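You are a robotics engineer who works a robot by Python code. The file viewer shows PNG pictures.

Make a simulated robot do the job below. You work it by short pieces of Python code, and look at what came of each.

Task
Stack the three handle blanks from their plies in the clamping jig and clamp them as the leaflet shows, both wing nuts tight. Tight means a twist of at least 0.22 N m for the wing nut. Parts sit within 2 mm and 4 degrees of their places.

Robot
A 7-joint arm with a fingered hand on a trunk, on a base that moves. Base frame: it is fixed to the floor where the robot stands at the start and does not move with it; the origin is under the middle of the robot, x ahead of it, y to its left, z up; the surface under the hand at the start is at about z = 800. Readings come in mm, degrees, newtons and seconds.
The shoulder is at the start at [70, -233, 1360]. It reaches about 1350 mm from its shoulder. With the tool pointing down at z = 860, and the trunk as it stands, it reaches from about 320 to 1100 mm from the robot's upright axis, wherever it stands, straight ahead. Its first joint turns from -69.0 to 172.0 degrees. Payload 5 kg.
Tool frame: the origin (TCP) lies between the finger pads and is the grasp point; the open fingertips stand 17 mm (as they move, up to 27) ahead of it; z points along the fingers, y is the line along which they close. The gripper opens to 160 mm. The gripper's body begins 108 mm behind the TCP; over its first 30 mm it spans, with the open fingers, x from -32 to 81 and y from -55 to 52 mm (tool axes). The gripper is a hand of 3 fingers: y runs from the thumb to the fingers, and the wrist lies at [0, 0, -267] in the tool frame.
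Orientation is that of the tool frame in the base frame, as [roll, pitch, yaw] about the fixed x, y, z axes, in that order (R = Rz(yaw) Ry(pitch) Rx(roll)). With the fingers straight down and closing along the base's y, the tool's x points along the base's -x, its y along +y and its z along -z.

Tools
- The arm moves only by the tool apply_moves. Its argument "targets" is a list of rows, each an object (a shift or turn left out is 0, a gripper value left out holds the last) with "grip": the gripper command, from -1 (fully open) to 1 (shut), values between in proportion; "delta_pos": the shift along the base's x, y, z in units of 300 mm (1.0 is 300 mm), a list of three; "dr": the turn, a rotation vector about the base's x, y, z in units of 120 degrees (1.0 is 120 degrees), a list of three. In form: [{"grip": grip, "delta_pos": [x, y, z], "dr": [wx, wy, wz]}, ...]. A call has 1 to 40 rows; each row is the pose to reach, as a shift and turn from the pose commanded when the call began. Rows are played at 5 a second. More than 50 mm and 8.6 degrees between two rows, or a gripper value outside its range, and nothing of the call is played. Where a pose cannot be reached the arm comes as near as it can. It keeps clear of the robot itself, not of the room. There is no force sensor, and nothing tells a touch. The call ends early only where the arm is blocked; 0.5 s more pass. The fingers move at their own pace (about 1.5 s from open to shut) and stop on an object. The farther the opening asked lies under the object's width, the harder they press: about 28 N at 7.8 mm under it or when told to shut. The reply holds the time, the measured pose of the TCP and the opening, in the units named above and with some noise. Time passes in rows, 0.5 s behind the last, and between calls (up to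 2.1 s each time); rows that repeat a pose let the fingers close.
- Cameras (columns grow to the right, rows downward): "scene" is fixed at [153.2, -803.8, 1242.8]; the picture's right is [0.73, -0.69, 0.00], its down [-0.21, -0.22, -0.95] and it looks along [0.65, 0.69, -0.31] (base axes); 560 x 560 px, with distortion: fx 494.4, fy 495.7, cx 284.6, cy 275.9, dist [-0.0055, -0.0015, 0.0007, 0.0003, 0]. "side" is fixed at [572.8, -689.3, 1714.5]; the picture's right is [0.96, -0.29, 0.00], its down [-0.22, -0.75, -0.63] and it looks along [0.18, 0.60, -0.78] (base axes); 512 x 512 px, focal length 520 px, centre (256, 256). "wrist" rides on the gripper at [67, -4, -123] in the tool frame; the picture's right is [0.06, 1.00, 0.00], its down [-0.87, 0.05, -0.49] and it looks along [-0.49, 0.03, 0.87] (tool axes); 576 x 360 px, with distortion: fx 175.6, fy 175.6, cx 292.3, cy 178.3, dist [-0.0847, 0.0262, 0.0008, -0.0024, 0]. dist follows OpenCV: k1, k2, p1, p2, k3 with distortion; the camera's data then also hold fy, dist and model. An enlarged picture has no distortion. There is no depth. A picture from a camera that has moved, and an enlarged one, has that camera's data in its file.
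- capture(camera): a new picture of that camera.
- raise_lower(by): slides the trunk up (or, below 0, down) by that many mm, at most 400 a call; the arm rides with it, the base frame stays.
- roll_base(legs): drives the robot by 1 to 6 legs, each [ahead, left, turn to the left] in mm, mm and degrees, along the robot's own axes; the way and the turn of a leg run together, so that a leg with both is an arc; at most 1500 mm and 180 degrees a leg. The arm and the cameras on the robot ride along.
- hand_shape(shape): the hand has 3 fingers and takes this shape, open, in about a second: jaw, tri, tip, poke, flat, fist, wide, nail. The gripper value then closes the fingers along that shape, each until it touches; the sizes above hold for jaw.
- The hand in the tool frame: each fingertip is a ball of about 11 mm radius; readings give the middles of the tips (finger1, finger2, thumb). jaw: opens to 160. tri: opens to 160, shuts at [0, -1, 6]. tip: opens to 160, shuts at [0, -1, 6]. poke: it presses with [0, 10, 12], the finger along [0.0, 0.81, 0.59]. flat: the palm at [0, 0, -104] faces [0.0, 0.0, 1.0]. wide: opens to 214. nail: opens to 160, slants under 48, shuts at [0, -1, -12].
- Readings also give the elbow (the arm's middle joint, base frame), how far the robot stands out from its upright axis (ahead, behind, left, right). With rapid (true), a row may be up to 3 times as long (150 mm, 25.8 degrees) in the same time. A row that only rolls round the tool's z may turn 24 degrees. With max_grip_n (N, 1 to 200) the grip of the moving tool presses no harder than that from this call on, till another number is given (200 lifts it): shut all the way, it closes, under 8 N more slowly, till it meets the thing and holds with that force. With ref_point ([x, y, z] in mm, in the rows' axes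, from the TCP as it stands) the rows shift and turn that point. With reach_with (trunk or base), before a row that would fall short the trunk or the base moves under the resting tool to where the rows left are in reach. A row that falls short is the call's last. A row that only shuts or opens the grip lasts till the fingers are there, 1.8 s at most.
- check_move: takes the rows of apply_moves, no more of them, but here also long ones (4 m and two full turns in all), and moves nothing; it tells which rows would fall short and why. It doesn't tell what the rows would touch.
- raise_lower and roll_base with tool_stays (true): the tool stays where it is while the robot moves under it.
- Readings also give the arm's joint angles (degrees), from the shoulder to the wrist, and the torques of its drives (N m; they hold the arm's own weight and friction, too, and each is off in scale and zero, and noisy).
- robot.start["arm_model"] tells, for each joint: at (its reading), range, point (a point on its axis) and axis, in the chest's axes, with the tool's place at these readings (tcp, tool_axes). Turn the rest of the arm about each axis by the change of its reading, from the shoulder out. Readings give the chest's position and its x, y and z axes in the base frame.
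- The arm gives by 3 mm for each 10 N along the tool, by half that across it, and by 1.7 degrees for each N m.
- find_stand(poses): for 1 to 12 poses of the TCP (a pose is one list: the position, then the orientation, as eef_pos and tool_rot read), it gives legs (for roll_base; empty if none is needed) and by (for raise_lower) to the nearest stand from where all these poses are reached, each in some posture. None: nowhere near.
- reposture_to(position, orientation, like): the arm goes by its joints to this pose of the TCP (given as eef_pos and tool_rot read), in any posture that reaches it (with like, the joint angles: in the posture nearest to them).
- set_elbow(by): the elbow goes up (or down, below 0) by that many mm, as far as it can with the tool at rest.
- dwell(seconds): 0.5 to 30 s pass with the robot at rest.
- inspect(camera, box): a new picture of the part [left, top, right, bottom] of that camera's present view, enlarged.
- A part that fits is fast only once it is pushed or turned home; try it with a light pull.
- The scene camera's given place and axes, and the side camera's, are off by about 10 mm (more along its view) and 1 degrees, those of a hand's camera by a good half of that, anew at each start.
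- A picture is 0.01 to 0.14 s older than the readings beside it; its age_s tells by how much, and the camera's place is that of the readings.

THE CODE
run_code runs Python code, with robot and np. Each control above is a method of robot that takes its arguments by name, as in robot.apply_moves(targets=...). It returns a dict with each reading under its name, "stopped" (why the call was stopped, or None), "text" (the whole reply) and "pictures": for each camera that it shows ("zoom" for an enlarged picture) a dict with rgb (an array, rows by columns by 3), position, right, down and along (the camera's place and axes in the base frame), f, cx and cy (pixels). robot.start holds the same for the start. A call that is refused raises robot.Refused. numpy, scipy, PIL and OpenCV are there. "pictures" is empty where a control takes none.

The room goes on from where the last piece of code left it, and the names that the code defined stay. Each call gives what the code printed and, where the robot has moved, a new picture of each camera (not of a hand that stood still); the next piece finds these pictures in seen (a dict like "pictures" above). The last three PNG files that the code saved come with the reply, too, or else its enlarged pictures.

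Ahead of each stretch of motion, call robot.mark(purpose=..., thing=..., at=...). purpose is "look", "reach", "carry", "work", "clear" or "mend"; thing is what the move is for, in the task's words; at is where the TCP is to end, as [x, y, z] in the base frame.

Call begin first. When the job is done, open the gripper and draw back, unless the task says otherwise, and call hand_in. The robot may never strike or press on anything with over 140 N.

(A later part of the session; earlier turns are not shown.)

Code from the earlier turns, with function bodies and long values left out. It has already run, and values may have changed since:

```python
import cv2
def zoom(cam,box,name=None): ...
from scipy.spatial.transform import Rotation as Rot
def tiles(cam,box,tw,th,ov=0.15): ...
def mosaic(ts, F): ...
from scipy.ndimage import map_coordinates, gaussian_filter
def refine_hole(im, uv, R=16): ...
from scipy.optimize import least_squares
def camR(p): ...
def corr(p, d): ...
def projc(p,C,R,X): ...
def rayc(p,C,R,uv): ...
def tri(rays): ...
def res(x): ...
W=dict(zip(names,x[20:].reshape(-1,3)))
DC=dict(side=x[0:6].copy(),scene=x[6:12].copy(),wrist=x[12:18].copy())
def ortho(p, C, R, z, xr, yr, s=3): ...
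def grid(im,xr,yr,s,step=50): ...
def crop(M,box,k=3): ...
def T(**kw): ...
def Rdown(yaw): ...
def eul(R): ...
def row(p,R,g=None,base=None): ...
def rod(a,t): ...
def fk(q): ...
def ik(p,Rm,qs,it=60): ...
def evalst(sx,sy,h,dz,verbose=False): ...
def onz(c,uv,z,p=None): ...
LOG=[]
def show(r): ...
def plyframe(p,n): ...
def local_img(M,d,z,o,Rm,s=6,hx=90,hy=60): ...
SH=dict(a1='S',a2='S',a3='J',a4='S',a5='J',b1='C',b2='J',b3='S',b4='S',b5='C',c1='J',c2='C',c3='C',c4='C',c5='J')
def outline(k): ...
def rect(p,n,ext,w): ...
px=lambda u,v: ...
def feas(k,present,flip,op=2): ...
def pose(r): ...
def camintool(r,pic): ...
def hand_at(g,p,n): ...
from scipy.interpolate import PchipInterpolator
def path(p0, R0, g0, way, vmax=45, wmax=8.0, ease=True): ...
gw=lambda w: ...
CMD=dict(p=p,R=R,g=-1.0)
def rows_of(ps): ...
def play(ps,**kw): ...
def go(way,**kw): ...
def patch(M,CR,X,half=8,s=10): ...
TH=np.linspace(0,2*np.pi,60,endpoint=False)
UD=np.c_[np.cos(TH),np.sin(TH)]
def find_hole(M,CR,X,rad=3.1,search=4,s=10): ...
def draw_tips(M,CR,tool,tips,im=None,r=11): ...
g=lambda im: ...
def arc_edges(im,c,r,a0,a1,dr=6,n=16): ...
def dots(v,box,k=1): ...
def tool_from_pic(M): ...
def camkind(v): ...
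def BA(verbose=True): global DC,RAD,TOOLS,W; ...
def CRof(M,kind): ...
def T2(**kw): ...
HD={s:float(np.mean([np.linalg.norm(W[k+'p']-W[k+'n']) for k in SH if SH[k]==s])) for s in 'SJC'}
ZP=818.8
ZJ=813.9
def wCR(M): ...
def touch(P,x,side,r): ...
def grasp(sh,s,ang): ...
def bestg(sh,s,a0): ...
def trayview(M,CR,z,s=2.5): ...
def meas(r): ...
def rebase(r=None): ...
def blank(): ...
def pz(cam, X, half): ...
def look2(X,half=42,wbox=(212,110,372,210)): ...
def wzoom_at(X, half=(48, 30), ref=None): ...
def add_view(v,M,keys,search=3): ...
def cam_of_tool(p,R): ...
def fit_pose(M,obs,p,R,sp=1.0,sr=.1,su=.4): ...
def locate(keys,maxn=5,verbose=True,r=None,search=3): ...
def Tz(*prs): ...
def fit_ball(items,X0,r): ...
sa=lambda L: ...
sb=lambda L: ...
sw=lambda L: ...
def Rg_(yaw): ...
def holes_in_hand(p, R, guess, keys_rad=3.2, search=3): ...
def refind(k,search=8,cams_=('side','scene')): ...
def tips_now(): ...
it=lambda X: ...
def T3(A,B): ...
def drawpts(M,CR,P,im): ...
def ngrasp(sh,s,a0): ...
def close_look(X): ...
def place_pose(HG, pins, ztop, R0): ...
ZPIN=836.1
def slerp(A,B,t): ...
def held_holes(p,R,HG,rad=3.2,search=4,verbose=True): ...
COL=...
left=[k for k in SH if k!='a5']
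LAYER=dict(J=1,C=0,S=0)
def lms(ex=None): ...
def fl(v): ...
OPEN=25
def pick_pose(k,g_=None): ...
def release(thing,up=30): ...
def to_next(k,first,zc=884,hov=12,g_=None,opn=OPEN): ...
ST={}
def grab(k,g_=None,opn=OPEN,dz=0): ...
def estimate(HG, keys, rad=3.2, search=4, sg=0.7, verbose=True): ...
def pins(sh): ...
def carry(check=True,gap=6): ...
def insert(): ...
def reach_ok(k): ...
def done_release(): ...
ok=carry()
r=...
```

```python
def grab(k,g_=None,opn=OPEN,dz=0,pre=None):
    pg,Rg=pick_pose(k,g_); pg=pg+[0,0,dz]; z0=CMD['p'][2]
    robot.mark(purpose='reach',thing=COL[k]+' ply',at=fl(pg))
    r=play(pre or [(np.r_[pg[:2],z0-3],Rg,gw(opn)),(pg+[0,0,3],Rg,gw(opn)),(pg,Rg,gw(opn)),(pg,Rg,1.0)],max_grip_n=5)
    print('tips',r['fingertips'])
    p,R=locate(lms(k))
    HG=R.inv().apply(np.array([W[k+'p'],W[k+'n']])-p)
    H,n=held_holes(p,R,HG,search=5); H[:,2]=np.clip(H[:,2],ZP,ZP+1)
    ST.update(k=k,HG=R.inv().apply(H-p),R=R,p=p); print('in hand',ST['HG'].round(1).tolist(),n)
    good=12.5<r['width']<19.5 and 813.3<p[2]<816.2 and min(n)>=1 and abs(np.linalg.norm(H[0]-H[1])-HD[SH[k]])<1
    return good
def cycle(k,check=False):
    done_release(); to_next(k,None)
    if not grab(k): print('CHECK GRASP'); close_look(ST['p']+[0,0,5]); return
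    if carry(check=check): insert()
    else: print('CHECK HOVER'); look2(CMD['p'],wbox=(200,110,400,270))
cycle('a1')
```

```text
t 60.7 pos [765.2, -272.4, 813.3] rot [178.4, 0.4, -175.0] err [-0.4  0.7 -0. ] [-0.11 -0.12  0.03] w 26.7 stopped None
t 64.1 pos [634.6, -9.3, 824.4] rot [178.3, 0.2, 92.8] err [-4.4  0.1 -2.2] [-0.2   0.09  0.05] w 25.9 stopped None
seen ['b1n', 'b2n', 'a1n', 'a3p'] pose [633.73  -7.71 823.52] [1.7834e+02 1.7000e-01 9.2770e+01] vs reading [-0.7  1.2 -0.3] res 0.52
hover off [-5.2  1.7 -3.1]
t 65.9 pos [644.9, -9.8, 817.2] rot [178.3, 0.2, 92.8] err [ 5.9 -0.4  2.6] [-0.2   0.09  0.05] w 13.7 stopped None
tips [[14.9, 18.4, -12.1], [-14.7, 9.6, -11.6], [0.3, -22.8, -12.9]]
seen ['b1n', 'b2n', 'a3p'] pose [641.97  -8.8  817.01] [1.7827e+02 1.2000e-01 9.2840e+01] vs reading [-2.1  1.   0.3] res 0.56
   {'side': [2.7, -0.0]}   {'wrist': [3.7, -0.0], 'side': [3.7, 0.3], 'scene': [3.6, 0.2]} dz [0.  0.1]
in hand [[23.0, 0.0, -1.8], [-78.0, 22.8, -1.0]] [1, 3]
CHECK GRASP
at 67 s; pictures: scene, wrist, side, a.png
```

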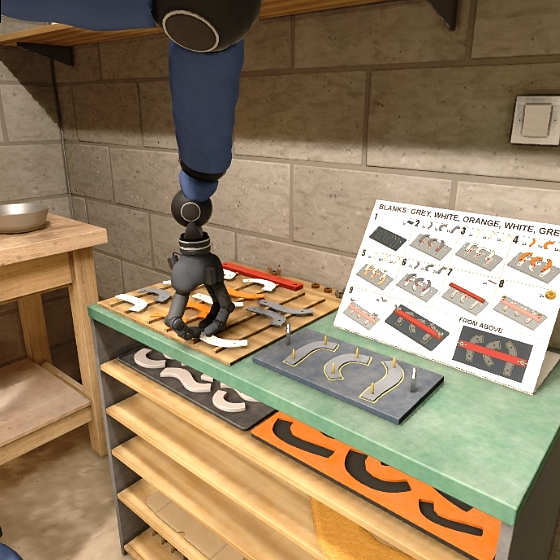

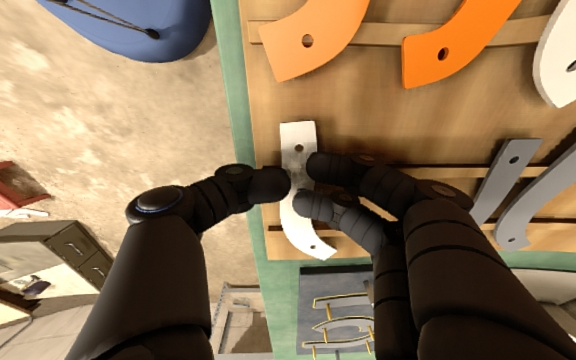

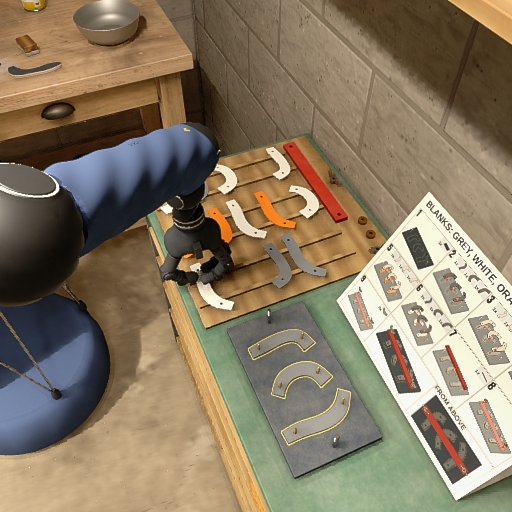

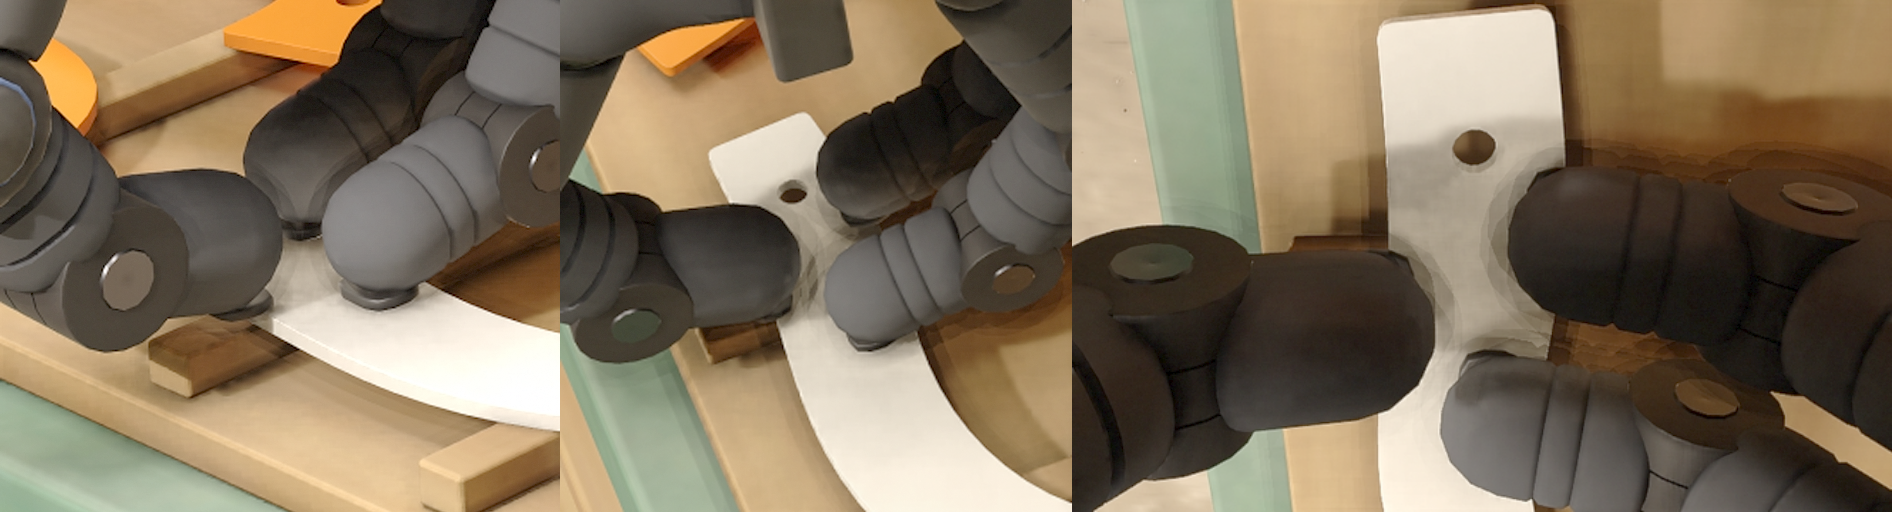

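```python
CMD.update(p=ST['p'].copy(),R=ST['R'])
robot.mark(purpose='mend',thing='white ply',at=fl(CMD['p']+[0,0,5]))
p0=CMD['p'].copy()
r=play([(p0+[0,0,5],CMD['R'],gw(25)),(p0+[0,0,5],CMD['R'],gw(25)),(p0+[0,0,5],CMD['R'],gw(25))]); show(r)
p,R=locate(lms('a1')); print(p-CMD['p']); CMD.update(p=p,R=R)
def refind2(k,p,R,search=7):
    H,n=held_holes(p,R,R.inv().apply(np.array([W[k+'p'],W[k+'n']])-p),search=search); H[:,2]=ZP
    print(k,'moved',(H-[W[k+'p'],W[k+'n']]).round(1).tolist(),n); W[k+'p'],W[k+'n']=H
refind2('a1',p,R)
for rr in LOG[-12:]: print(rr['time'],rr.get('chest position'),rr.get('trunk travel left (down, up)'),rr.get('chest axes')[2],rr['joint angles'])
blank()
```

```text
t 67.6 pos [642.0, -11.1, 822.1] rot [178.3, 0.1, 92.8] err [ 0.  -2.3  0.1] [ 0.02  0.03 -0.04] w 24.1 stopped None
{'stopped': None, 'time': 67.6, 'eef_pos': [642.0, -11.1, 822.1], 'tool_rot': [178.3, 0.1, 92.8], 'width': 24.1, 'fingertips': [[14.7, 23.3, -12.1], [-15.7, 23.1, -12.4], [0.2, -24.8, -13.4]], 'joint angles': [81.0, 56.5, -114.2, 112.7, -61.0, -18.1, 140.7], 'joint torques': [35.55, 3.2, 17.48, 3.89, -0.21, -0.44, 0.14]}
seen ['b1n', 'b2n', 'a3p'] pose [641.7   -9.97 821.91] [1.7828e+02 9.0000e-02 9.2840e+01] vs reading [-0.4  0.3 -0. ] res 0.37
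[-0.27011242 -1.17093368 -0.10346525]
   {'side': [4.2, -0.0]}   {'wrist': [4.1, -0.0], 'side': [4.2, -0.0], 'scene': [4.0, -0.1]} dz [ 0. -0.]
a1 moved [[4.2, -0.0, 0.1], [4.1, -0.0, 0.0]] [1, 3]
43.6 [42.2, 330.9, 1455.3] [-845.0, 95.0] [0.0042, -0.0063, 1.0] [89.3, 64.7, -123.5, 75.1, -56.4, 9.1, 11.3]
45.3 [41.6, 332.7, 1458.3] [-845.0, 95.0] [0.0038, -0.0062, 1.0] [86.6, 63.8, -123.0, 73.4, -54.0, 9.6, 11.1]
46.4 [41.9, 332.6, 1458.3] [-845.0, 95.0] [0.0039, -0.0063, 1.0] [86.6, 63.8, -123.0, 73.4, -54.0, 9.6, 11.2]
50.6 [44.3, 336.4, 1451.9] [-845.0, 95.0] [0.0055, -0.0032, 1.0] [79.4, 20.7, -105.0, 80.3, -68.7, -8.6, 142.5]
52.4 [44.8, 337.9, 1452.7] [-845.0, 95.0] [0.0054, -0.0027, 1.0] [78.5, 20.4, -105.3, 79.2, -68.0, -9.0, 141.6]
53.5 [44.7, 337.8, 1452.7] [-845.0, 95.0] [0.0053, -0.0028, 1.0] [79.7, 21.1, -104.3, 81.0, -69.7, -8.7, 142.6]
57.8 [43.3, 332.2, 1450.8] [-845.0, 95.0] [0.0043, -0.0058, 1.0] [91.6, 61.4, -124.8, 83.9, -55.8, 5.3, 19.2]
59.4 [43.1, 332.0, 1451.1] [-845.0, 95.0] [0.0042, -0.0059, 1.0] [88.8, 60.5, -124.5, 82.6, -53.6, 4.8, 19.1]
60.7 [42.9, 332.1, 1451.1] [-845.0, 95.0] [0.0041, -0.0058, 1.0] [88.7, 60.6, -124.5, 82.6, -53.6, 4.8, 19.2]
64.1 [41.0, 334.5, 1452.7] [-845.0, 95.0] [0.0039, -0.0051, 1.0] [81.2, 56.7, -114.6, 113.8, -61.1, -18.6, 141.7]
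65.9 [41.0, 334.9, 1452.6] [-845.0, 95.0] [0.0039, -0.0049, 1.0] [80.7, 56.2, -114.4, 112.3, -60.6, -18.3, 140.6]
67.6 [41.0, 334.9, 1452.6] [-845.0, 95.0] [0.0039, -0.0049, 1.0] [81.0, 56.5, -114.2, 112.7, -61.0, -18.1, 140.7]
at 68 s; pictures: scene, wrist, side, z.png
```

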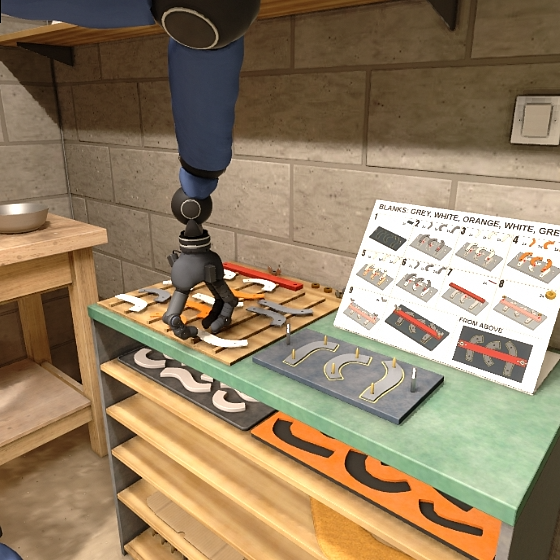

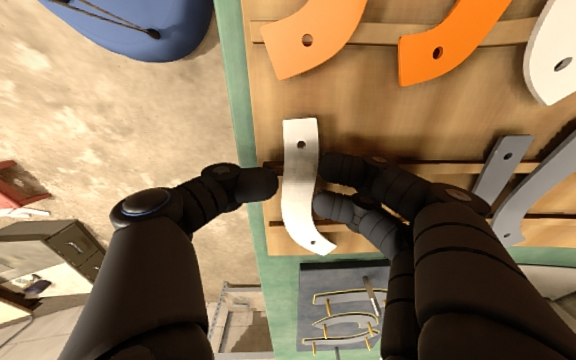

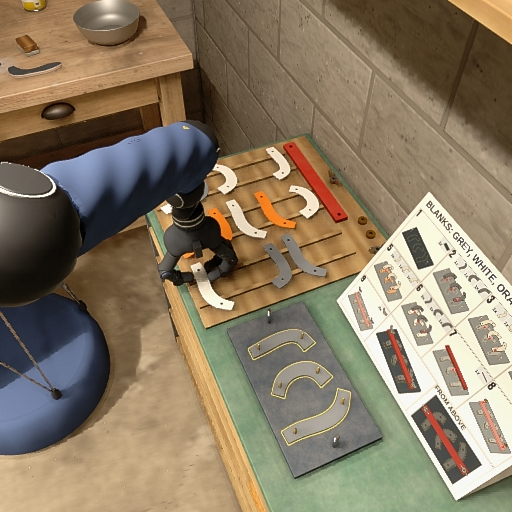

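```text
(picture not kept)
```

```python
def path(p0,R0,g0,way,vmax=45,wmax=8.0,ease=True,tail=(.62,.32,.1)):
    P=np.array([p0]+[w[0] for w in way],float); Rs=[R0]+[w[1] for w in way]; G=np.array([g0]+[w[2] for w in way],float)
    rv=np.array([(r*R0.inv()).as_rotvec() for r in Rs])
    for i in range(1,len(rv)):
        n=np.linalg.norm(rv[i])
        if n>1e-6:
            alt=rv[i]*(1-2*np.pi/n)
            if np.linalg.norm(alt-rv[i-1])<np.linalg.norm(rv[i]-rv[i-1]): rv[i]=alt
    seg=np.maximum(np.maximum(np.linalg.norm(np.diff(P,axis=0),axis=1)/vmax,np.degrees(np.linalg.norm(np.diff(rv,axis=0),axis=1))/wmax),1e-3)
    t=np.r_[0,np.cumsum(seg)]
    f=PchipInterpolator(t,np.c_[P,rv,G],axis=0)
    tt=np.linspace(0,t[-1],600); Y=f(tt)
    ds=np.maximum(np.linalg.norm(np.diff(Y[:,:3],axis=0),axis=1)/vmax,np.degrees(np.linalg.norm(np.diff(Y[:,3:6],axis=0),axis=1))/wmax)+1e-9
    s=np.r_[0,np.cumsum(ds)]; L=s[-1]
    if ease and L>1.5: w=np.r_[.5,np.ones(max(0,int(np.ceil(L-.5-sum(tail))))),tail]
    else: w=np.ones(max(1,int(np.ceil(L-1e-6))))
    u=np.cumsum(w)/w.sum()*L
    Y=f(np.interp(u,s,tt))
    return [(y[:3],Rot.from_rotvec(y[3:6])*R0,float(np.clip(y[6],-1,1))) for y in Y]
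def grab(k,g_=None,opn=OPEN,dz=0,pre=None):
    pg,Rg=pick_pose(k,g_); pg=pg+[0,0,dz]; z0=CMD['p'][2]
    robot.mark(purpose='reach',thing=COL[k]+' ply',at=fl(pg))
    play(pre or [(np.r_[pg[:2],max(z0-4,min(z0,821))],Rg,gw(opn)),(pg+[0,0,2],Rg,gw(opn)),(pg,Rg,gw(opn))])
    p,R=locate(lms(k) if len(left)>2 else lms()); e=p-pg; print('at bottom',e.round(1))
    ps=[]; pc=pg.copy()
    if abs(e[2])>.8 or np.abs(e[:2]).max()>2: pc=pg-e; ps=[(pc,Rg,gw(opn))]
    r=play(ps+[(pc,Rg,1.0)],max_grip_n=5)
    print('tips',r['fingertips'])
    p,R=locate(lms(k))
    HG=R.inv().apply(np.array([W[k+'p'],W[k+'n']])-p)
    H,n=held_holes(p,R,HG,search=5); H[:,2]=np.clip(H[:,2],ZP,ZP+1)
    ST.update(k=k,HG=R.inv().apply(H-p),R=R,p=p); print('in hand',ST['HG'].round(1).tolist(),n)
    t=np.array(r['fingertips'])
    return 13.5<r['width']<19.5 and abs(t[0,1]-t[1,1])<4.5 and 813.3<p[2]<816.0 and min(n)>=1 and abs(np.linalg.norm(H[0]-H[1])-HD[SH[k]])<1
def rest(k,check=False,**kw):
    if not grab(k,**kw): print('CHECK GRASP'); close_look(ST['p']+[0,0,5]); return
    if carry(check=check): insert()
    else: print('CHECK HOVER'); look2(CMD['p'],wbox=(200,110,400,270))
def cycle(k,check=False):
    done_release(); to_next(k,None); rest(k,check)
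rest('a1')
```

```text
t 68.5 pos [644.2, -10.2, 815.7] rot [178.0, -0.3, 92.7] err [ 1.1 -0.8  1.1] [ 0.31 -0.19 -0.03] w 24.6 stopped None
seen ['b1n', 'b2n', 'a3p'] pose [642.29 -10.14 814.77] [178.01  -0.31  92.84] vs reading [-1.7  0.6 -0.6] res 0.22
at bottom [-0.8 -0.8  0.2]
t 69.5 pos [644.4, -9.8, 815.4] rot [178.0, -0.4, 92.8] err [ 1.3 -0.4  0.8] [ 0.41 -0.18  0.07] w 17.7 stopped None
tips [[15.6, 18.7, -11.8], [-15.1, 19.2, -12.2], [0.2, -21.8, -14.1]]
seen ['b1n', 'b2n', 'a3p'] pose [642.55  -9.7  814.33] [177.99  -0.35  92.85] vs reading [-1.7  0.6 -0.7] res 0.2
   {'wrist': [-2.5, -0.2], 'side': [-2.3, -0.6]}   {'wrist': [-1.4, -0.1], 'side': [-1.2, -0.3], 'scene': [-1.4, -0.3]} dz [-0.3 -0.1]
in hand [[23.6, -1.4, -4.4], [-77.4, 21.6, -4.2]] [2, 3]
t 74.3 pos [748.9, -378.8, 841.5] rot [177.6, -0.5, -177.9] err [0.2 0.9 0.9] [ 0.38  0.16 -0.11] w 16.7 stopped None
est: landmarks 1 holes [['wrist', 'side'], ['side']] slip [[0.0, -0.4, -1.4], [0.4, -0.1, 4.0]] vs reading [-0.9 -2.   0. ] worst 5.8
holes - pins [[-0.5, -1.5, 11.0], [-0.6, -1.1, 5.7]] w 16.7
CHECK HOVER
at 74 s; pictures: scene, wrist, side, a.png
```

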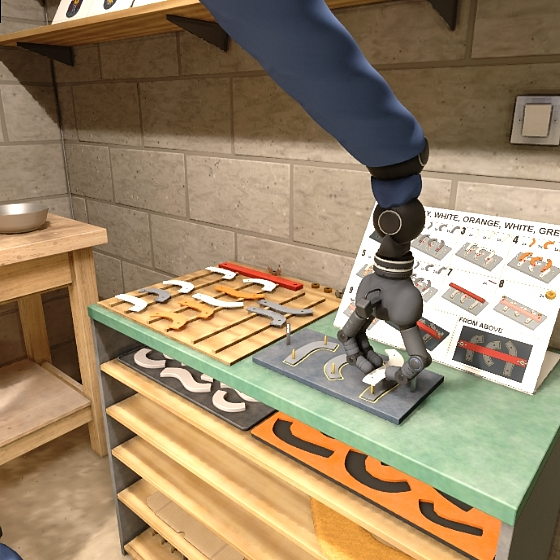

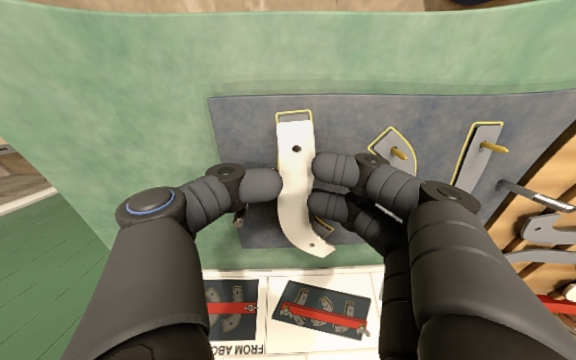

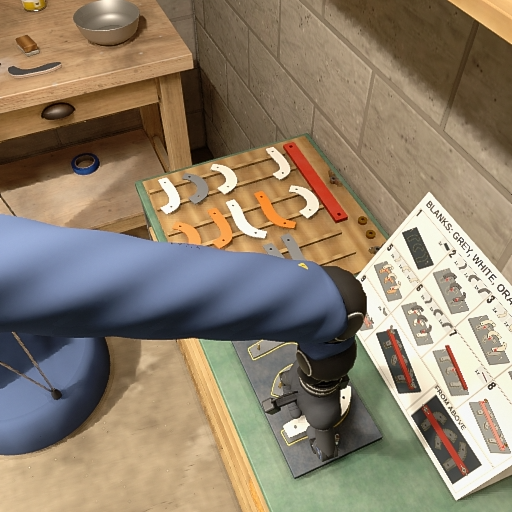

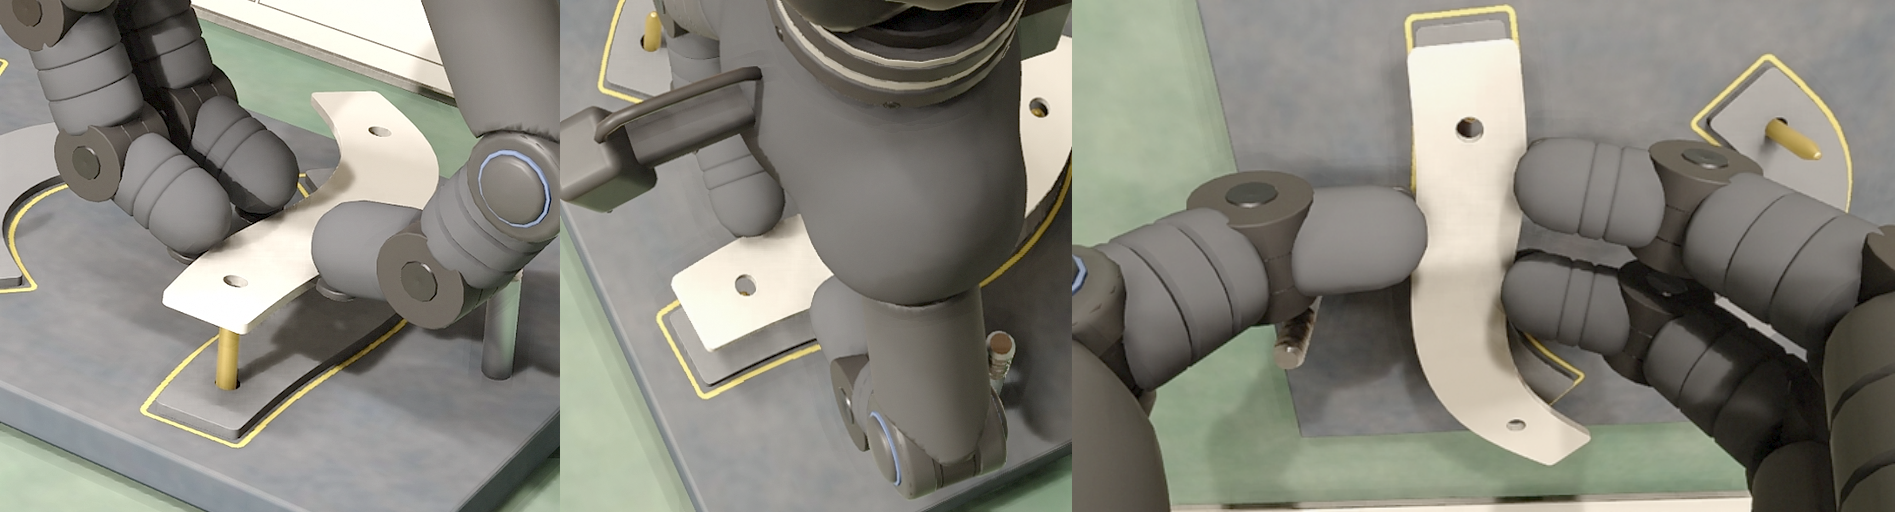

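```python
def find_hole(M,CR,X,rad=3.1,search=4,s=10):
    half=search+rad+3
    im=patch(M,CR,X,half,s)
    if im is None: return None
    im=gaussian_filter(np.log(np.clip(im,0,255)+25),(1,1,0))
    a=np.arange(-search,search+1e-6,0.2)
    cx,cy=[g_.ravel() for g_ in np.meshgrid(a,a)]
    def samp(cx,cy,r):
        u=((cx[:,None]+r*UD[:,0]+half)*s).astype(np.float32); v=((cy[:,None]+r*UD[:,1]+half)*s).astype(np.float32)
        return cv2.remap(im,u,v,cv2.INTER_LINEAR)
    o=samp(cx,cy,rad+.6); i=samp(cx,cy,rad-.6); col=np.median(o,1,keepdims=True)
    sc=np.minimum(np.linalg.norm(i-col,axis=2),.25).mean(1)-np.minimum(np.linalg.norm(o-col,axis=2),.25).mean(1)*1.2
    j=np.argmax(sc); c=np.array([cx[j],cy[j]])
    for it in range(3):
        rs=np.arange(rad+1.2,rad-1.3,-0.05)
        o=samp(c[:1],c[1:],rad+1.2)[0]
        D=np.stack([np.linalg.norm(samp(c[:1],c[1:],r)[0]-o,axis=1) for r in rs],1)
        pts=[]
        for k in range(len(TH)):
            top=D[k,:38].max()
            if top<.06: continue
            m=np.argmax(D[k]>min(top*.5,.3))
            if m>0: pts.append(c+UD[k]*rs[m])
        if len(pts)<25: return None
        pts=np.array(pts)
        f=least_squares(lambda q:np.r_[np.linalg.norm(pts-q[:2],axis=1)-q[2],(q[2]-rad)*.5],[c[0],c[1],rad],loss='cauchy',f_scale=.1); c=f.x[:2]
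        if np.abs(c).max()>search+1.4: return None
    Xn=np.array([X[0]+c[0],X[1]+c[1],X[2]])
    return dict(X=Xn,uv=projc(M,*CR,Xn)[0],r=f.x[2],e=float(np.median(np.abs(f.fun))),n=len(pts),sc=sc[j]+.03)
def holes_in_hand(p,R,guess,keys_rad=3.2,search=3,dbg=False):
    ref=robot.capture(camera='wrist')['pictures']['wrist']; CR=cam_of_tool(p,R); out=[]
    for X in guess:
        rays={}
        for cam in('wrist','side','scene'):
            M=wzoom_at(X,ref=ref) if cam=='wrist' else pz(cam,X,42 if cam=='side' else 46)
            if M is None: continue
            C2=CR if cam=='wrist' else corr(M,DC[cam]); h=find_hole(M,C2,X,rad=keys_rad,search=search+(2 if cam=='scene' else 1))
            if dbg: print(cam,h and {k:np.round(v,2).tolist() for k,v in h.items()})
            if h and h['e']<(.22 if cam=='scene' else .17) and h['sc']>.08 and abs(h['r']-keys_rad)<.4: rays[cam]=(C2[0],rayc(M,*C2,h['uv']),h)
        out.append(rays)
    return out
_=holes_in_hand(ST['p'],ST['R'],ST['H'],dbg=True)
p,R,hg,H,q=estimate(ST['HG'],lms(),sg=2); print((H-pins('S')).round(1)); blank()
```

```text
wrist {'X': [724.77, -383.68, 847.19], 'uv': [302.2, 196.18], 'r': 3.07, 'e': 0.06, 'n': 60, 'sc': 0.25}
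side {'X': [724.8, -383.66, 847.19], 'uv': [258.54, 260.4], 'r': 3.15, 'e': 0.05, 'n': 60, 'sc': 0.25999999046325684}
scene {'X': [723.36, -384.57, 847.19], 'uv': [281.87, 284.65], 'r': 2.83, 'e': 0.12, 'n': 60, 'sc': 0.23999999463558197}
wrist {'X': [823.88, -356.77, 841.85], 'uv': [299.42, 181.18], 'r': 2.95, 'e': 0.11, 'n': 60, 'sc': 0.25}
side {'X': [824.36, -356.62, 841.85], 'uv': [259.61, 259.53], 'r': 3.12, 'e': 0.08, 'n': 60, 'sc': 0.25999999046325684}
scene {'X': [823.32, -357.12, 841.85], 'uv': [285.22, 286.97], 'r': 2.98, 'e': 0.16, 'n': 60, 'sc': 0.23999999463558197}
est: landmarks 1 holes [['wrist', 'side', 'scene'], ['wrist', 'side', 'scene']] slip [[-0.3, 0.0, 0.7], [-0.2, -0.0, 0.7]] vs reading [-1.  -1.7 -0.1] worst 2.1
[[-0.3 -1.2 10.2]
 [-0.5 -0.9  5. ]]
at 74 s; pictures: z.png
```

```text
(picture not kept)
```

```python
def place_pose(HG,pins,ztop,R0):
    h=R0.apply(HG); d=h[1]-h[0]; t=(pins[1]-pins[0])*[1,1,0]
    Rz=Rot.from_euler('z',np.arctan2(t[1],t[0])-np.arctan2(d[1],d[0])); d=Rz.apply(d)
    ax=np.cross(d,t)/np.linalg.norm(d)/np.linalg.norm(t)
    R=Rot.from_rotvec(ax)*Rz*R0
    h=R.apply(HG).mean(0); m=(pins[0]+pins[1])/2
    return np.array([m[0],m[1],ztop])-h,R
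def insert():
    k=ST['k']; sh=SH[k]; HG=ST['HG']
    zt=ZJ+3*(LAYER[sh]+1)+(1.0 if LAYER[sh]==0 else 0.2)
    pd,Rd=place_pose(HG,pins(sh),zt,ST['R'])
    top=max(ST['H'][:,2].mean()-.7,ZPIN+3+3); z0=pd[2]+top-zt
    zs=[z0,z0-2.5,z0-7]; z=zs[-1]
    n=max(1,int(np.ceil((z-pd[2]-2)/7))); zs+=list(np.linspace(z,pd[2]+2,n+1)[1:])+[pd[2]]
    r=play([(np.r_[pd[:2],z],Rd,1.0) for z in zs])
    p,R=pose(r); ref=robot.capture(camera='wrist')['pictures']['wrist']; p2,R2=tool_from_pic(ref); p=(p+p2)/2
    print('z over aim',round(p[2]-pd[2],1),'w',r['width'],r['fingertips'])
    _=look2(np.mean(pins(sh),0)-[0,0,15],wbox=(200,110,400,270))
    return r
ST.update(HG=hg,p=p,R=R,H=H); CMD.update(p=p,R=R)
r=insert()
```

```text
t 75.8 pos [749.9, -378.2, 817.4] rot [176.7, 2.2, -177.9] err [1.2 1.1 1.2] [0.17 0.24 0.21] w 16.8 stopped None
z over aim 0.4 w 16.8 [[15.0, 18.0, -12.0], [-14.7, 19.3, -11.4], [0.6, -22.4, -12.8]]
at 76 s; pictures: scene, wrist, side, a.png
```

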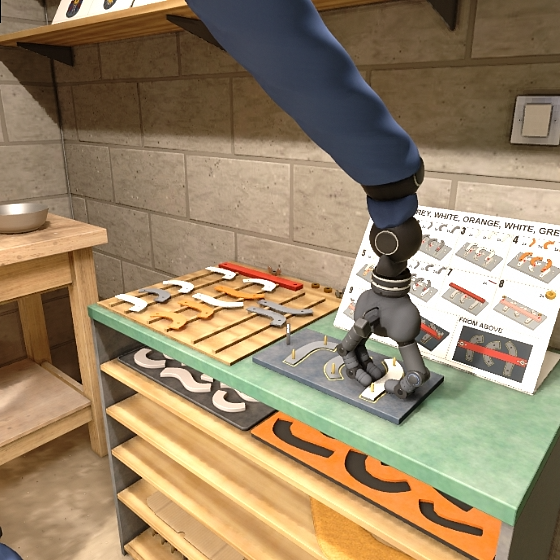

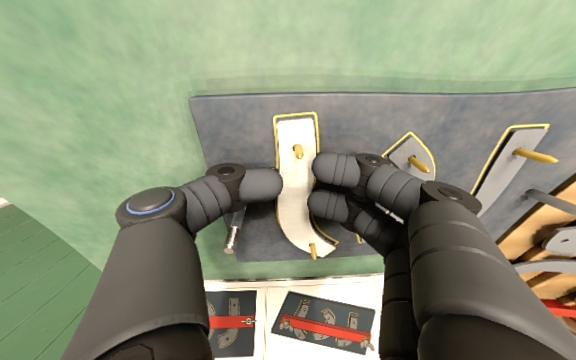

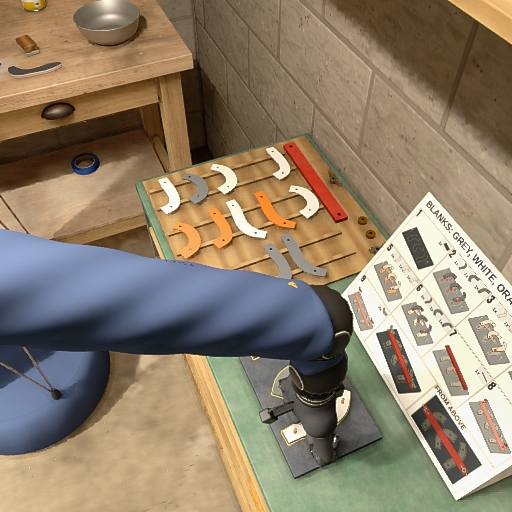

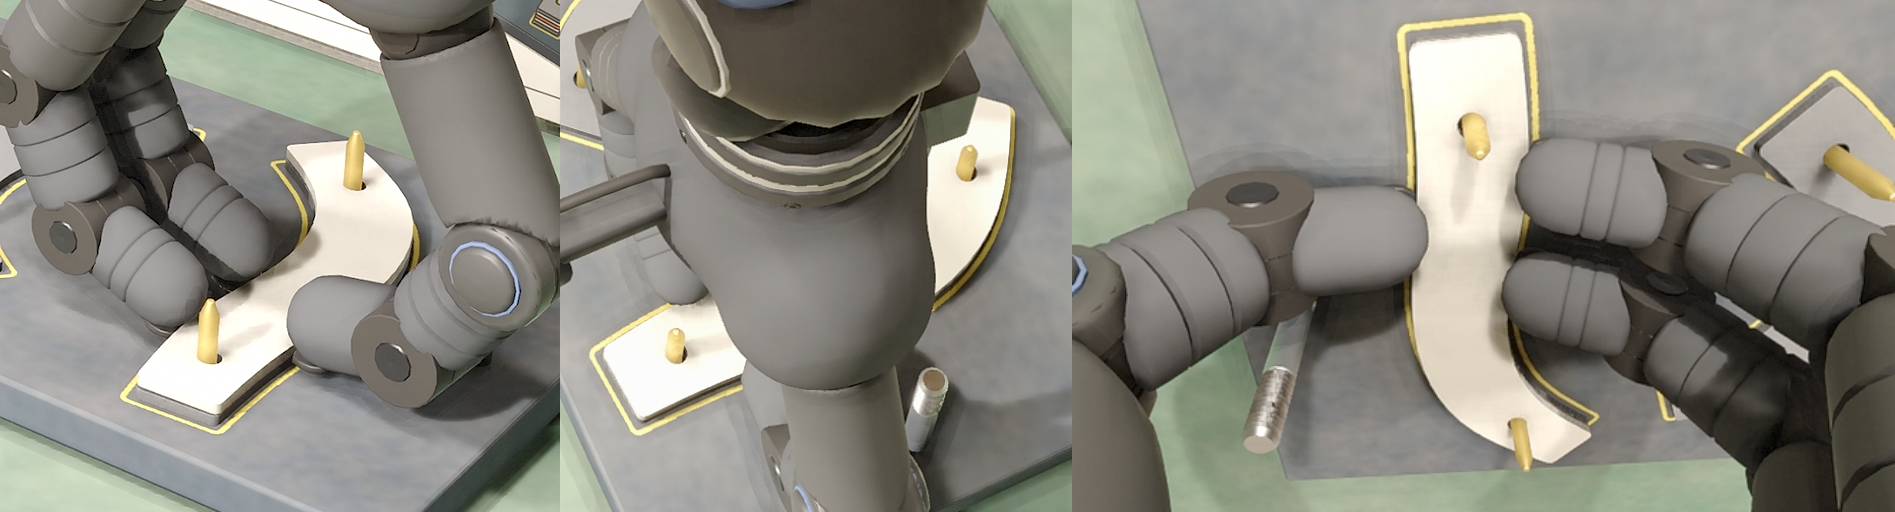

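```python
ZN=814.9
def carry(check=False,gap=7):
    k=ST['k']; sh=SH[k]; HG=ST['HG']; p0,R0=CMD['p'].copy(),CMD['R']
    ph,Rh=place_pose(HG,pins(sh),ZPIN+3+gap,ST['R'])
    robot.mark(purpose='carry',thing=COL[k]+' ply',at=fl(np.r_[ph[:2],ZJ+1+3*LAYER[sh]]))
    lift=[(p0+[0,0,z],R0,1.0) for z in(7,15,26)]
    if check:
        r=play(lift); lift=[]
        p,R,hg,H,q=estimate(HG,lms(k),sg=2)
        if q['nw']==0 or np.abs(hg-HG).max()>6 or r['width']<11: print('NOT HELD WELL'); return False
    p1=p0+[0,0,26]; d=(ph-p1)[:2]; u=d/np.linalg.norm(d)
    way=[(np.r_[p1[:2]+u*10,866],slerp(R0,Rh,.02),1.0),(np.r_[p1[:2]+d*.5,890],slerp(R0,Rh,.52),1.0),(np.r_[ph[:2]-u*4,876],Rh,1.0),(np.r_[ph[:2],857],Rh,1.0),(ph,Rh,1.0)]
    r=play(lift+path(p1,R0,1.0,way,vmax=38,wmax=8.0))
    if k in left: left.remove(k)
    p,R,hg,H,q=estimate(HG,lms(),sg=2,search=5)
    if np.abs(hg-HG).max()>1.5: p,R,hg,H,q=estimate(hg,lms(),sg=2)
    ST.update(HG=hg,p=p,R=R,H=H,q=q); CMD.update(p=p,R=R)
    print('holes - pins',(H-pins(sh)).round(1).tolist(),'w',r['width'])
    return q['nw']==2 and q['nf']>=2 and q['worst']<4 and np.abs(hg-HG).max()<7 and r['width']>11 and (H-pins(sh))[:,2].min()>3.5
cycle('c3')
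```

```text
t 77.0 pos [750.2, -378.0, 817.4] rot [176.7, 2.2, -177.9] err [1.5 1.3 1.2] [0.17 0.24 0.21] w 25.8 stopped None
t 82.2 pos [783.8, 286.0, 826.6] rot [178.2, 0.1, 97.9] err [ 1.1 -0.7 -0.3] [-0.1  -0.01  0.04] w 26.0 stopped None
seen ['c3p', 'c2p', 'c3n', 'c1p', 'c5p'] pose [784.42 288.01 826.21] [1.7814e+02 8.0000e-02 9.7950e+01] vs reading [0.1 1.7 0.4] res 0.59
hover off [ 1.7  1.3 -0.7]
t 83.2 pos [783.0, 284.6, 814.9] rot [178.2, 0.0, 98.0] err [ 0.3 -2.1  0. ] [ 0.   -0.    0.14] w 26.0 stopped None
seen ['c2p', 'c1p', 'c5p', 'b3p', 'b4p'] pose [782.45 286.29 814.42] [1.7817e+02 9.0000e-02 9.7970e+01] vs reading [-0.3  1.3 -0.6] res 0.67
at bottom [-0.3 -0.4 -0.5]
t 84.2 pos [783.1, 284.4, 814.9] rot [178.2, 0.0, 97.9] err [ 0.4 -2.3  0. ] [ 0.   -0.    0.04] w 18.2 stopped None
tips [[14.8, 18.1, -12.1], [-14.5, 19.0, -11.5], [-0.3, -21.8, -12.8]]
seen ['c2p', 'c1p', 'c5p', 'b3p', 'b4p'] pose [782.6  286.13 814.42] [1.7816e+02 9.0000e-02 9.7950e+01] vs reading [-0.3  1.3 -0.6] res 0.62
   {'wrist': [-3.7, -2.5], 'side': [-3.7, -2.1]}   {'wrist': [1.3, -1.9], 'side': [1.3, -1.5], 'scene': [1.6, -1.4]} dz [0.3 0.2]
in hand [[40.0, -19.2, -5.3], [-37.1, -17.1, -5.0]] [2, 3]
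t 89.8 pos [766.5, -274.2, 842.8] rot [178.6, 0.1, -175.7] err [ 0.4 -1.9  1.3] [-0.45  0.01 -0.1 ] w 16.5 stopped None
est: landmarks 3 holes [['wrist', 'side', 'scene'], ['wrist']] slip [[-0.0, 0.6, 0.7], [-0.0, 0.5, 0.3]] vs reading [-0.3 -1.4 -0.7] worst 1.7
holes - pins [[0.2, -1.9, 9.9], [0.3, -2.0, 10.2]] w 16.5
t 91.5 pos [766.9, -270.3, 817.0] rot [178.2, -0.4, -175.7] err [0.9 2.6 1.2] [ 0.38  0.33 -0.18] w 16.5 stopped None
z over aim 0.8 w 16.5 [[15.2, 16.4, -10.8], [-15.4, 19.3, -11.6], [0.9, -21.2, -14.4]]
at 92 s; pictures: scene, wrist, side, a.png
```

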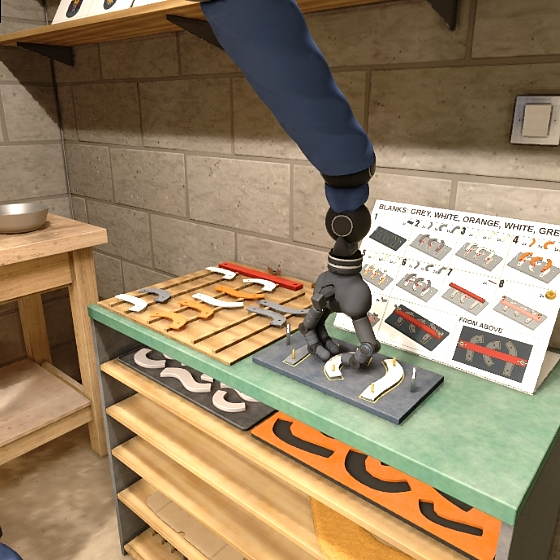

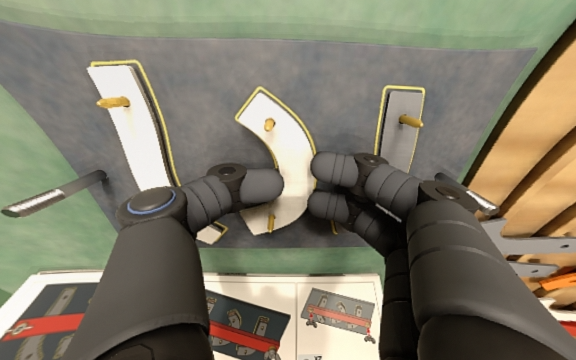

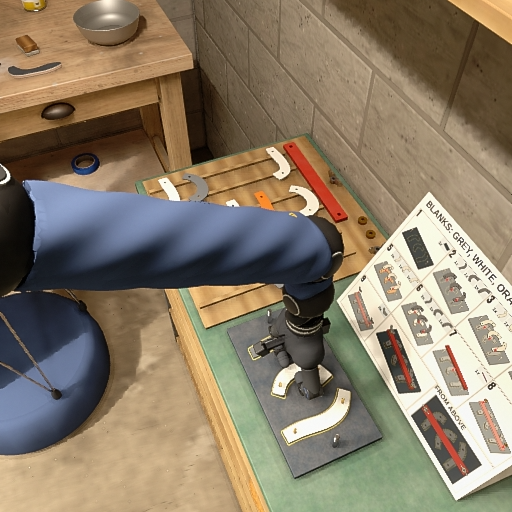

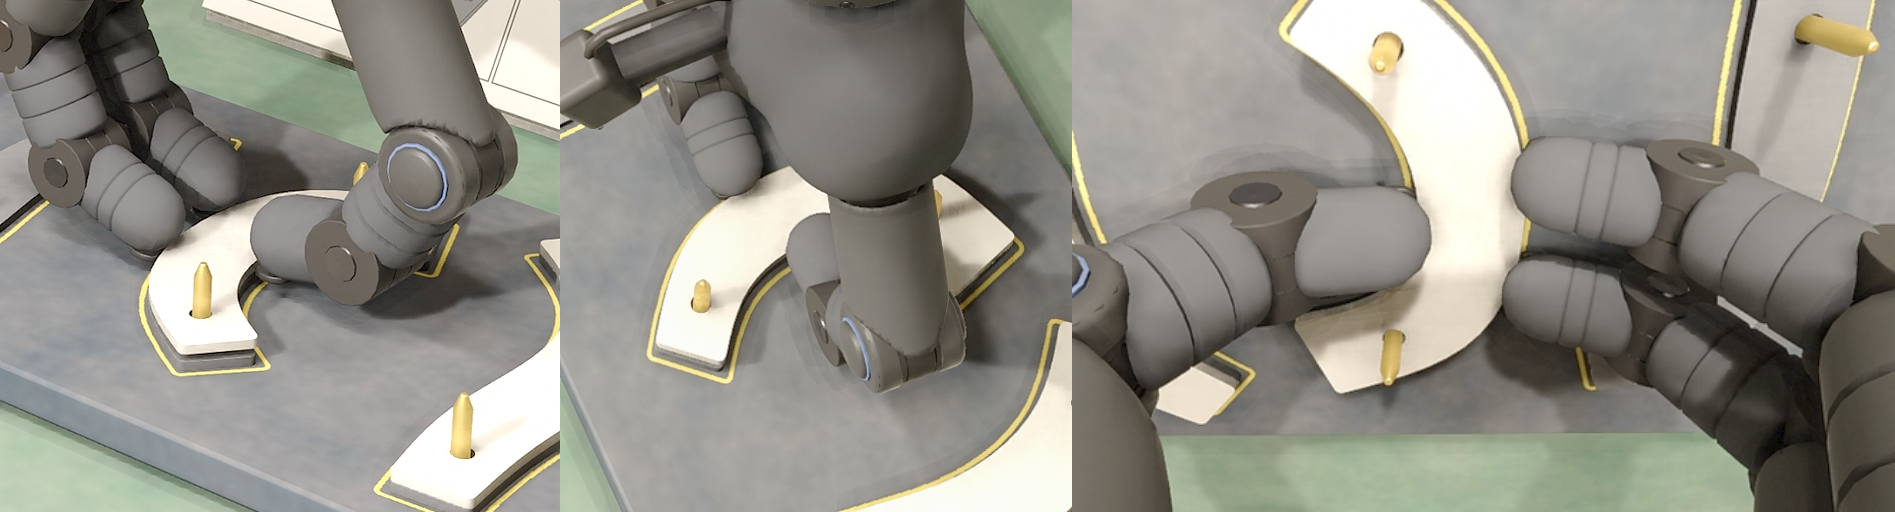

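```python
_pp=place_pose
def carry(check=False,gap=7):
    k=ST['k']; sh=SH[k]; HG=ST['HG']; p0,R0=CMD['p'].copy(),CMD['R']
    ph,Rh=place_pose(HG,pins(sh),ZPIN+3+gap,ST['R']); ph=ph+[0,1.4,0]
    robot.mark(purpose='carry',thing=COL[k]+' ply',at=fl(np.r_[ph[:2],ZJ+1+3*LAYER[sh]]))
    lift=[(p0+[0,0,z],R0,1.0) for z in(7,15,26)]
    if check:
        r=play(lift); lift=[]
        p,R,hg,H,q=estimate(HG,lms(k),sg=2)
        if q['nw']==0 or np.abs(hg-HG).max()>6 or r['width']<11: print('NOT HELD WELL'); return False
    p1=p0+[0,0,26]; d=(ph-p1)[:2]; u=d/np.linalg.norm(d)
    way=[(np.r_[p1[:2]+u*10,866],slerp(R0,Rh,.02),1.0),(np.r_[p1[:2]+d*.5,890],slerp(R0,Rh,.52),1.0),(np.r_[ph[:2]-u*4,876],Rh,1.0),(np.r_[ph[:2],857],Rh,1.0),(ph,Rh,1.0)]
    r=play(lift+path(p1,R0,1.0,way,vmax=38,wmax=8.0))
    if k in left: left.remove(k)
    for i in range(2):
        p,R,hg,H,q=estimate(HG,lms(),sg=2,search=5)
        if np.abs(hg-HG).max()>1.5: p,R,hg,H,q=estimate(hg,lms(),sg=2)
        ST.update(HG=hg,p=p,R=R,H=H,q=q); CMD.update(p=p,R=R); e=H-pins(sh)
        print('holes - pins',e.round(1).tolist(),'w',r['width'])
        ok=q['nw']==2 and q['nf']>=2 and q['worst']<4 and np.abs(hg-HG).max()<7 and r['width']>11 and e[:,2].min()>3.2
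        if not ok or i or np.linalg.norm(e[:,:2],axis=1).max()<2.0: return ok
        HG=hg; ph,Rh=place_pose(HG,pins(sh),ZPIN+3+2,R); r=play([(ph+[0,0,1.5],Rh,1.0),(ph,Rh,1.0)])
def insert():
    k=ST['k']; sh=SH[k]; HG=ST['HG']
    zt=ZJ+3*(LAYER[sh]+1)+0.2
    pd,Rd=place_pose(HG,pins(sh),zt,ST['R']); pd=pd+[0,-.3,0]
    top=max(ST['H'][:,2].mean()-1.5,ZPIN+3+1); z0=pd[2]+top-zt
    zs=[z0,z0-3,z0-7.5]; z=zs[-1]
    n=max(1,int(np.ceil((z-pd[2]-2)/7))); zs+=list(np.linspace(z,pd[2]+2,n+1)[1:])+[pd[2]]
    r=play([(np.r_[pd[:2],z],Rd,1.0) for z in zs])
    p,R=pose(r); ref=robot.capture(camera='wrist')['pictures']['wrist']; p2,R2=tool_from_pic(ref); p=(p+p2)/2
    print('z over aim',round(p[2]-pd[2],1),'w',r['width'],r['fingertips'])
    _=look2(np.mean(pins(sh),0)-[0,0,15],wbox=(200,110,400,270))
    return r
cycle('c1')
```

```text
t 92.7 pos [766.8, -270.4, 817.0] rot [178.2, -0.3, -175.6] err [0.8 2.5 1.2] [ 0.38  0.23 -0.08] w 25.4 stopped None
t 97.6 pos [624.6, 299.0, 827.4] rot [177.9, -0.3, 105.9] err [1.3 2.8 0.5] [ 0.37 -0.21  0.05] w 25.6 stopped None
seen ['c1p', 'c1n', 'c2n', 'b1p', 'b3p'] pose [624.   300.58 826.36] [177.81  -0.2  105.93] vs reading [-1.   2.1 -0.6] res 0.48
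hover off [ 0.7  4.4 -0.5]
t 98.5 pos [624.3, 293.9, 815.4] rot [178.3, 0.0, 105.9] err [ 1.  -2.3  0.5] [-0.03  0.1   0.05] w 25.7 stopped None
seen ['c2n', 'b1p', 'b3p', 'b1n'] pose [622.77 294.78 814.43] [1.7826e+02 2.0000e-02 1.0596e+02] vs reading [-1.1  0.8  0.1] res 0.27
at bottom [-0.6 -1.4 -0.5]
t 99.5 pos [624.1, 294.0, 815.1] rot [178.3, 0.0, 105.9] err [ 0.8 -2.2  0.2] [-0.03  0.1   0.05] w 16.7 stopped None
tips [[14.5, 17.2, -11.8], [-15.3, 17.8, -12.1], [-0.5, -21.9, -14.1]]
seen ['c2n', 'b1p', 'b3p', 'b1n'] pose [622.44 294.93 814.11] [178.29   0.   105.94] vs reading [-1.2  0.9  0. ] res 0.33
   {'wrist': [-3.7, -0.9], 'side': [-3.8, -0.9]}   {'wrist': [-1.1, -0.8], 'side': [-1.1, -0.8], 'scene': [-1.1, -0.9]} dz [ 0. -0.]
in hand [[13.5, -0.6, -4.7], [-71.8, -22.9, -5.4]] [2, 3]
t 104.9 pos [725.4, -204.6, 841.5] rot [178.3, 0.3, -165.9] err [-0.1 -1.5  0.1] [ 0.06 -0.29 -0.21] w 15.6 stopped None
est: landmarks 2 holes [['wrist', 'side', 'scene'], ['wrist', 'side']] slip [[-0.0, -0.5, 0.5], [-0.1, -0.4, 1.1]] vs reading [-0.4 -1.1 -0.1] worst 1.4
holes - pins [[-0.5, -1.5, 9.2], [-0.4, -1.7, 9.1]] w 15.6
t 106.8 pos [724.5, -203.2, 817.9] rot [178.3, 0.3, -165.9] err [-0.9  1.2  1.9] [ 0.01  0.14 -0.13] w 15.5 stopped None
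z over aim 1.4 w 15.5 [[14.5, 17.2, -11.8], [-15.3, 17.8, -12.1], [0.4, -22.7, -13.2]]
at 107 s; pictures: scene, wrist, side, a.png
```

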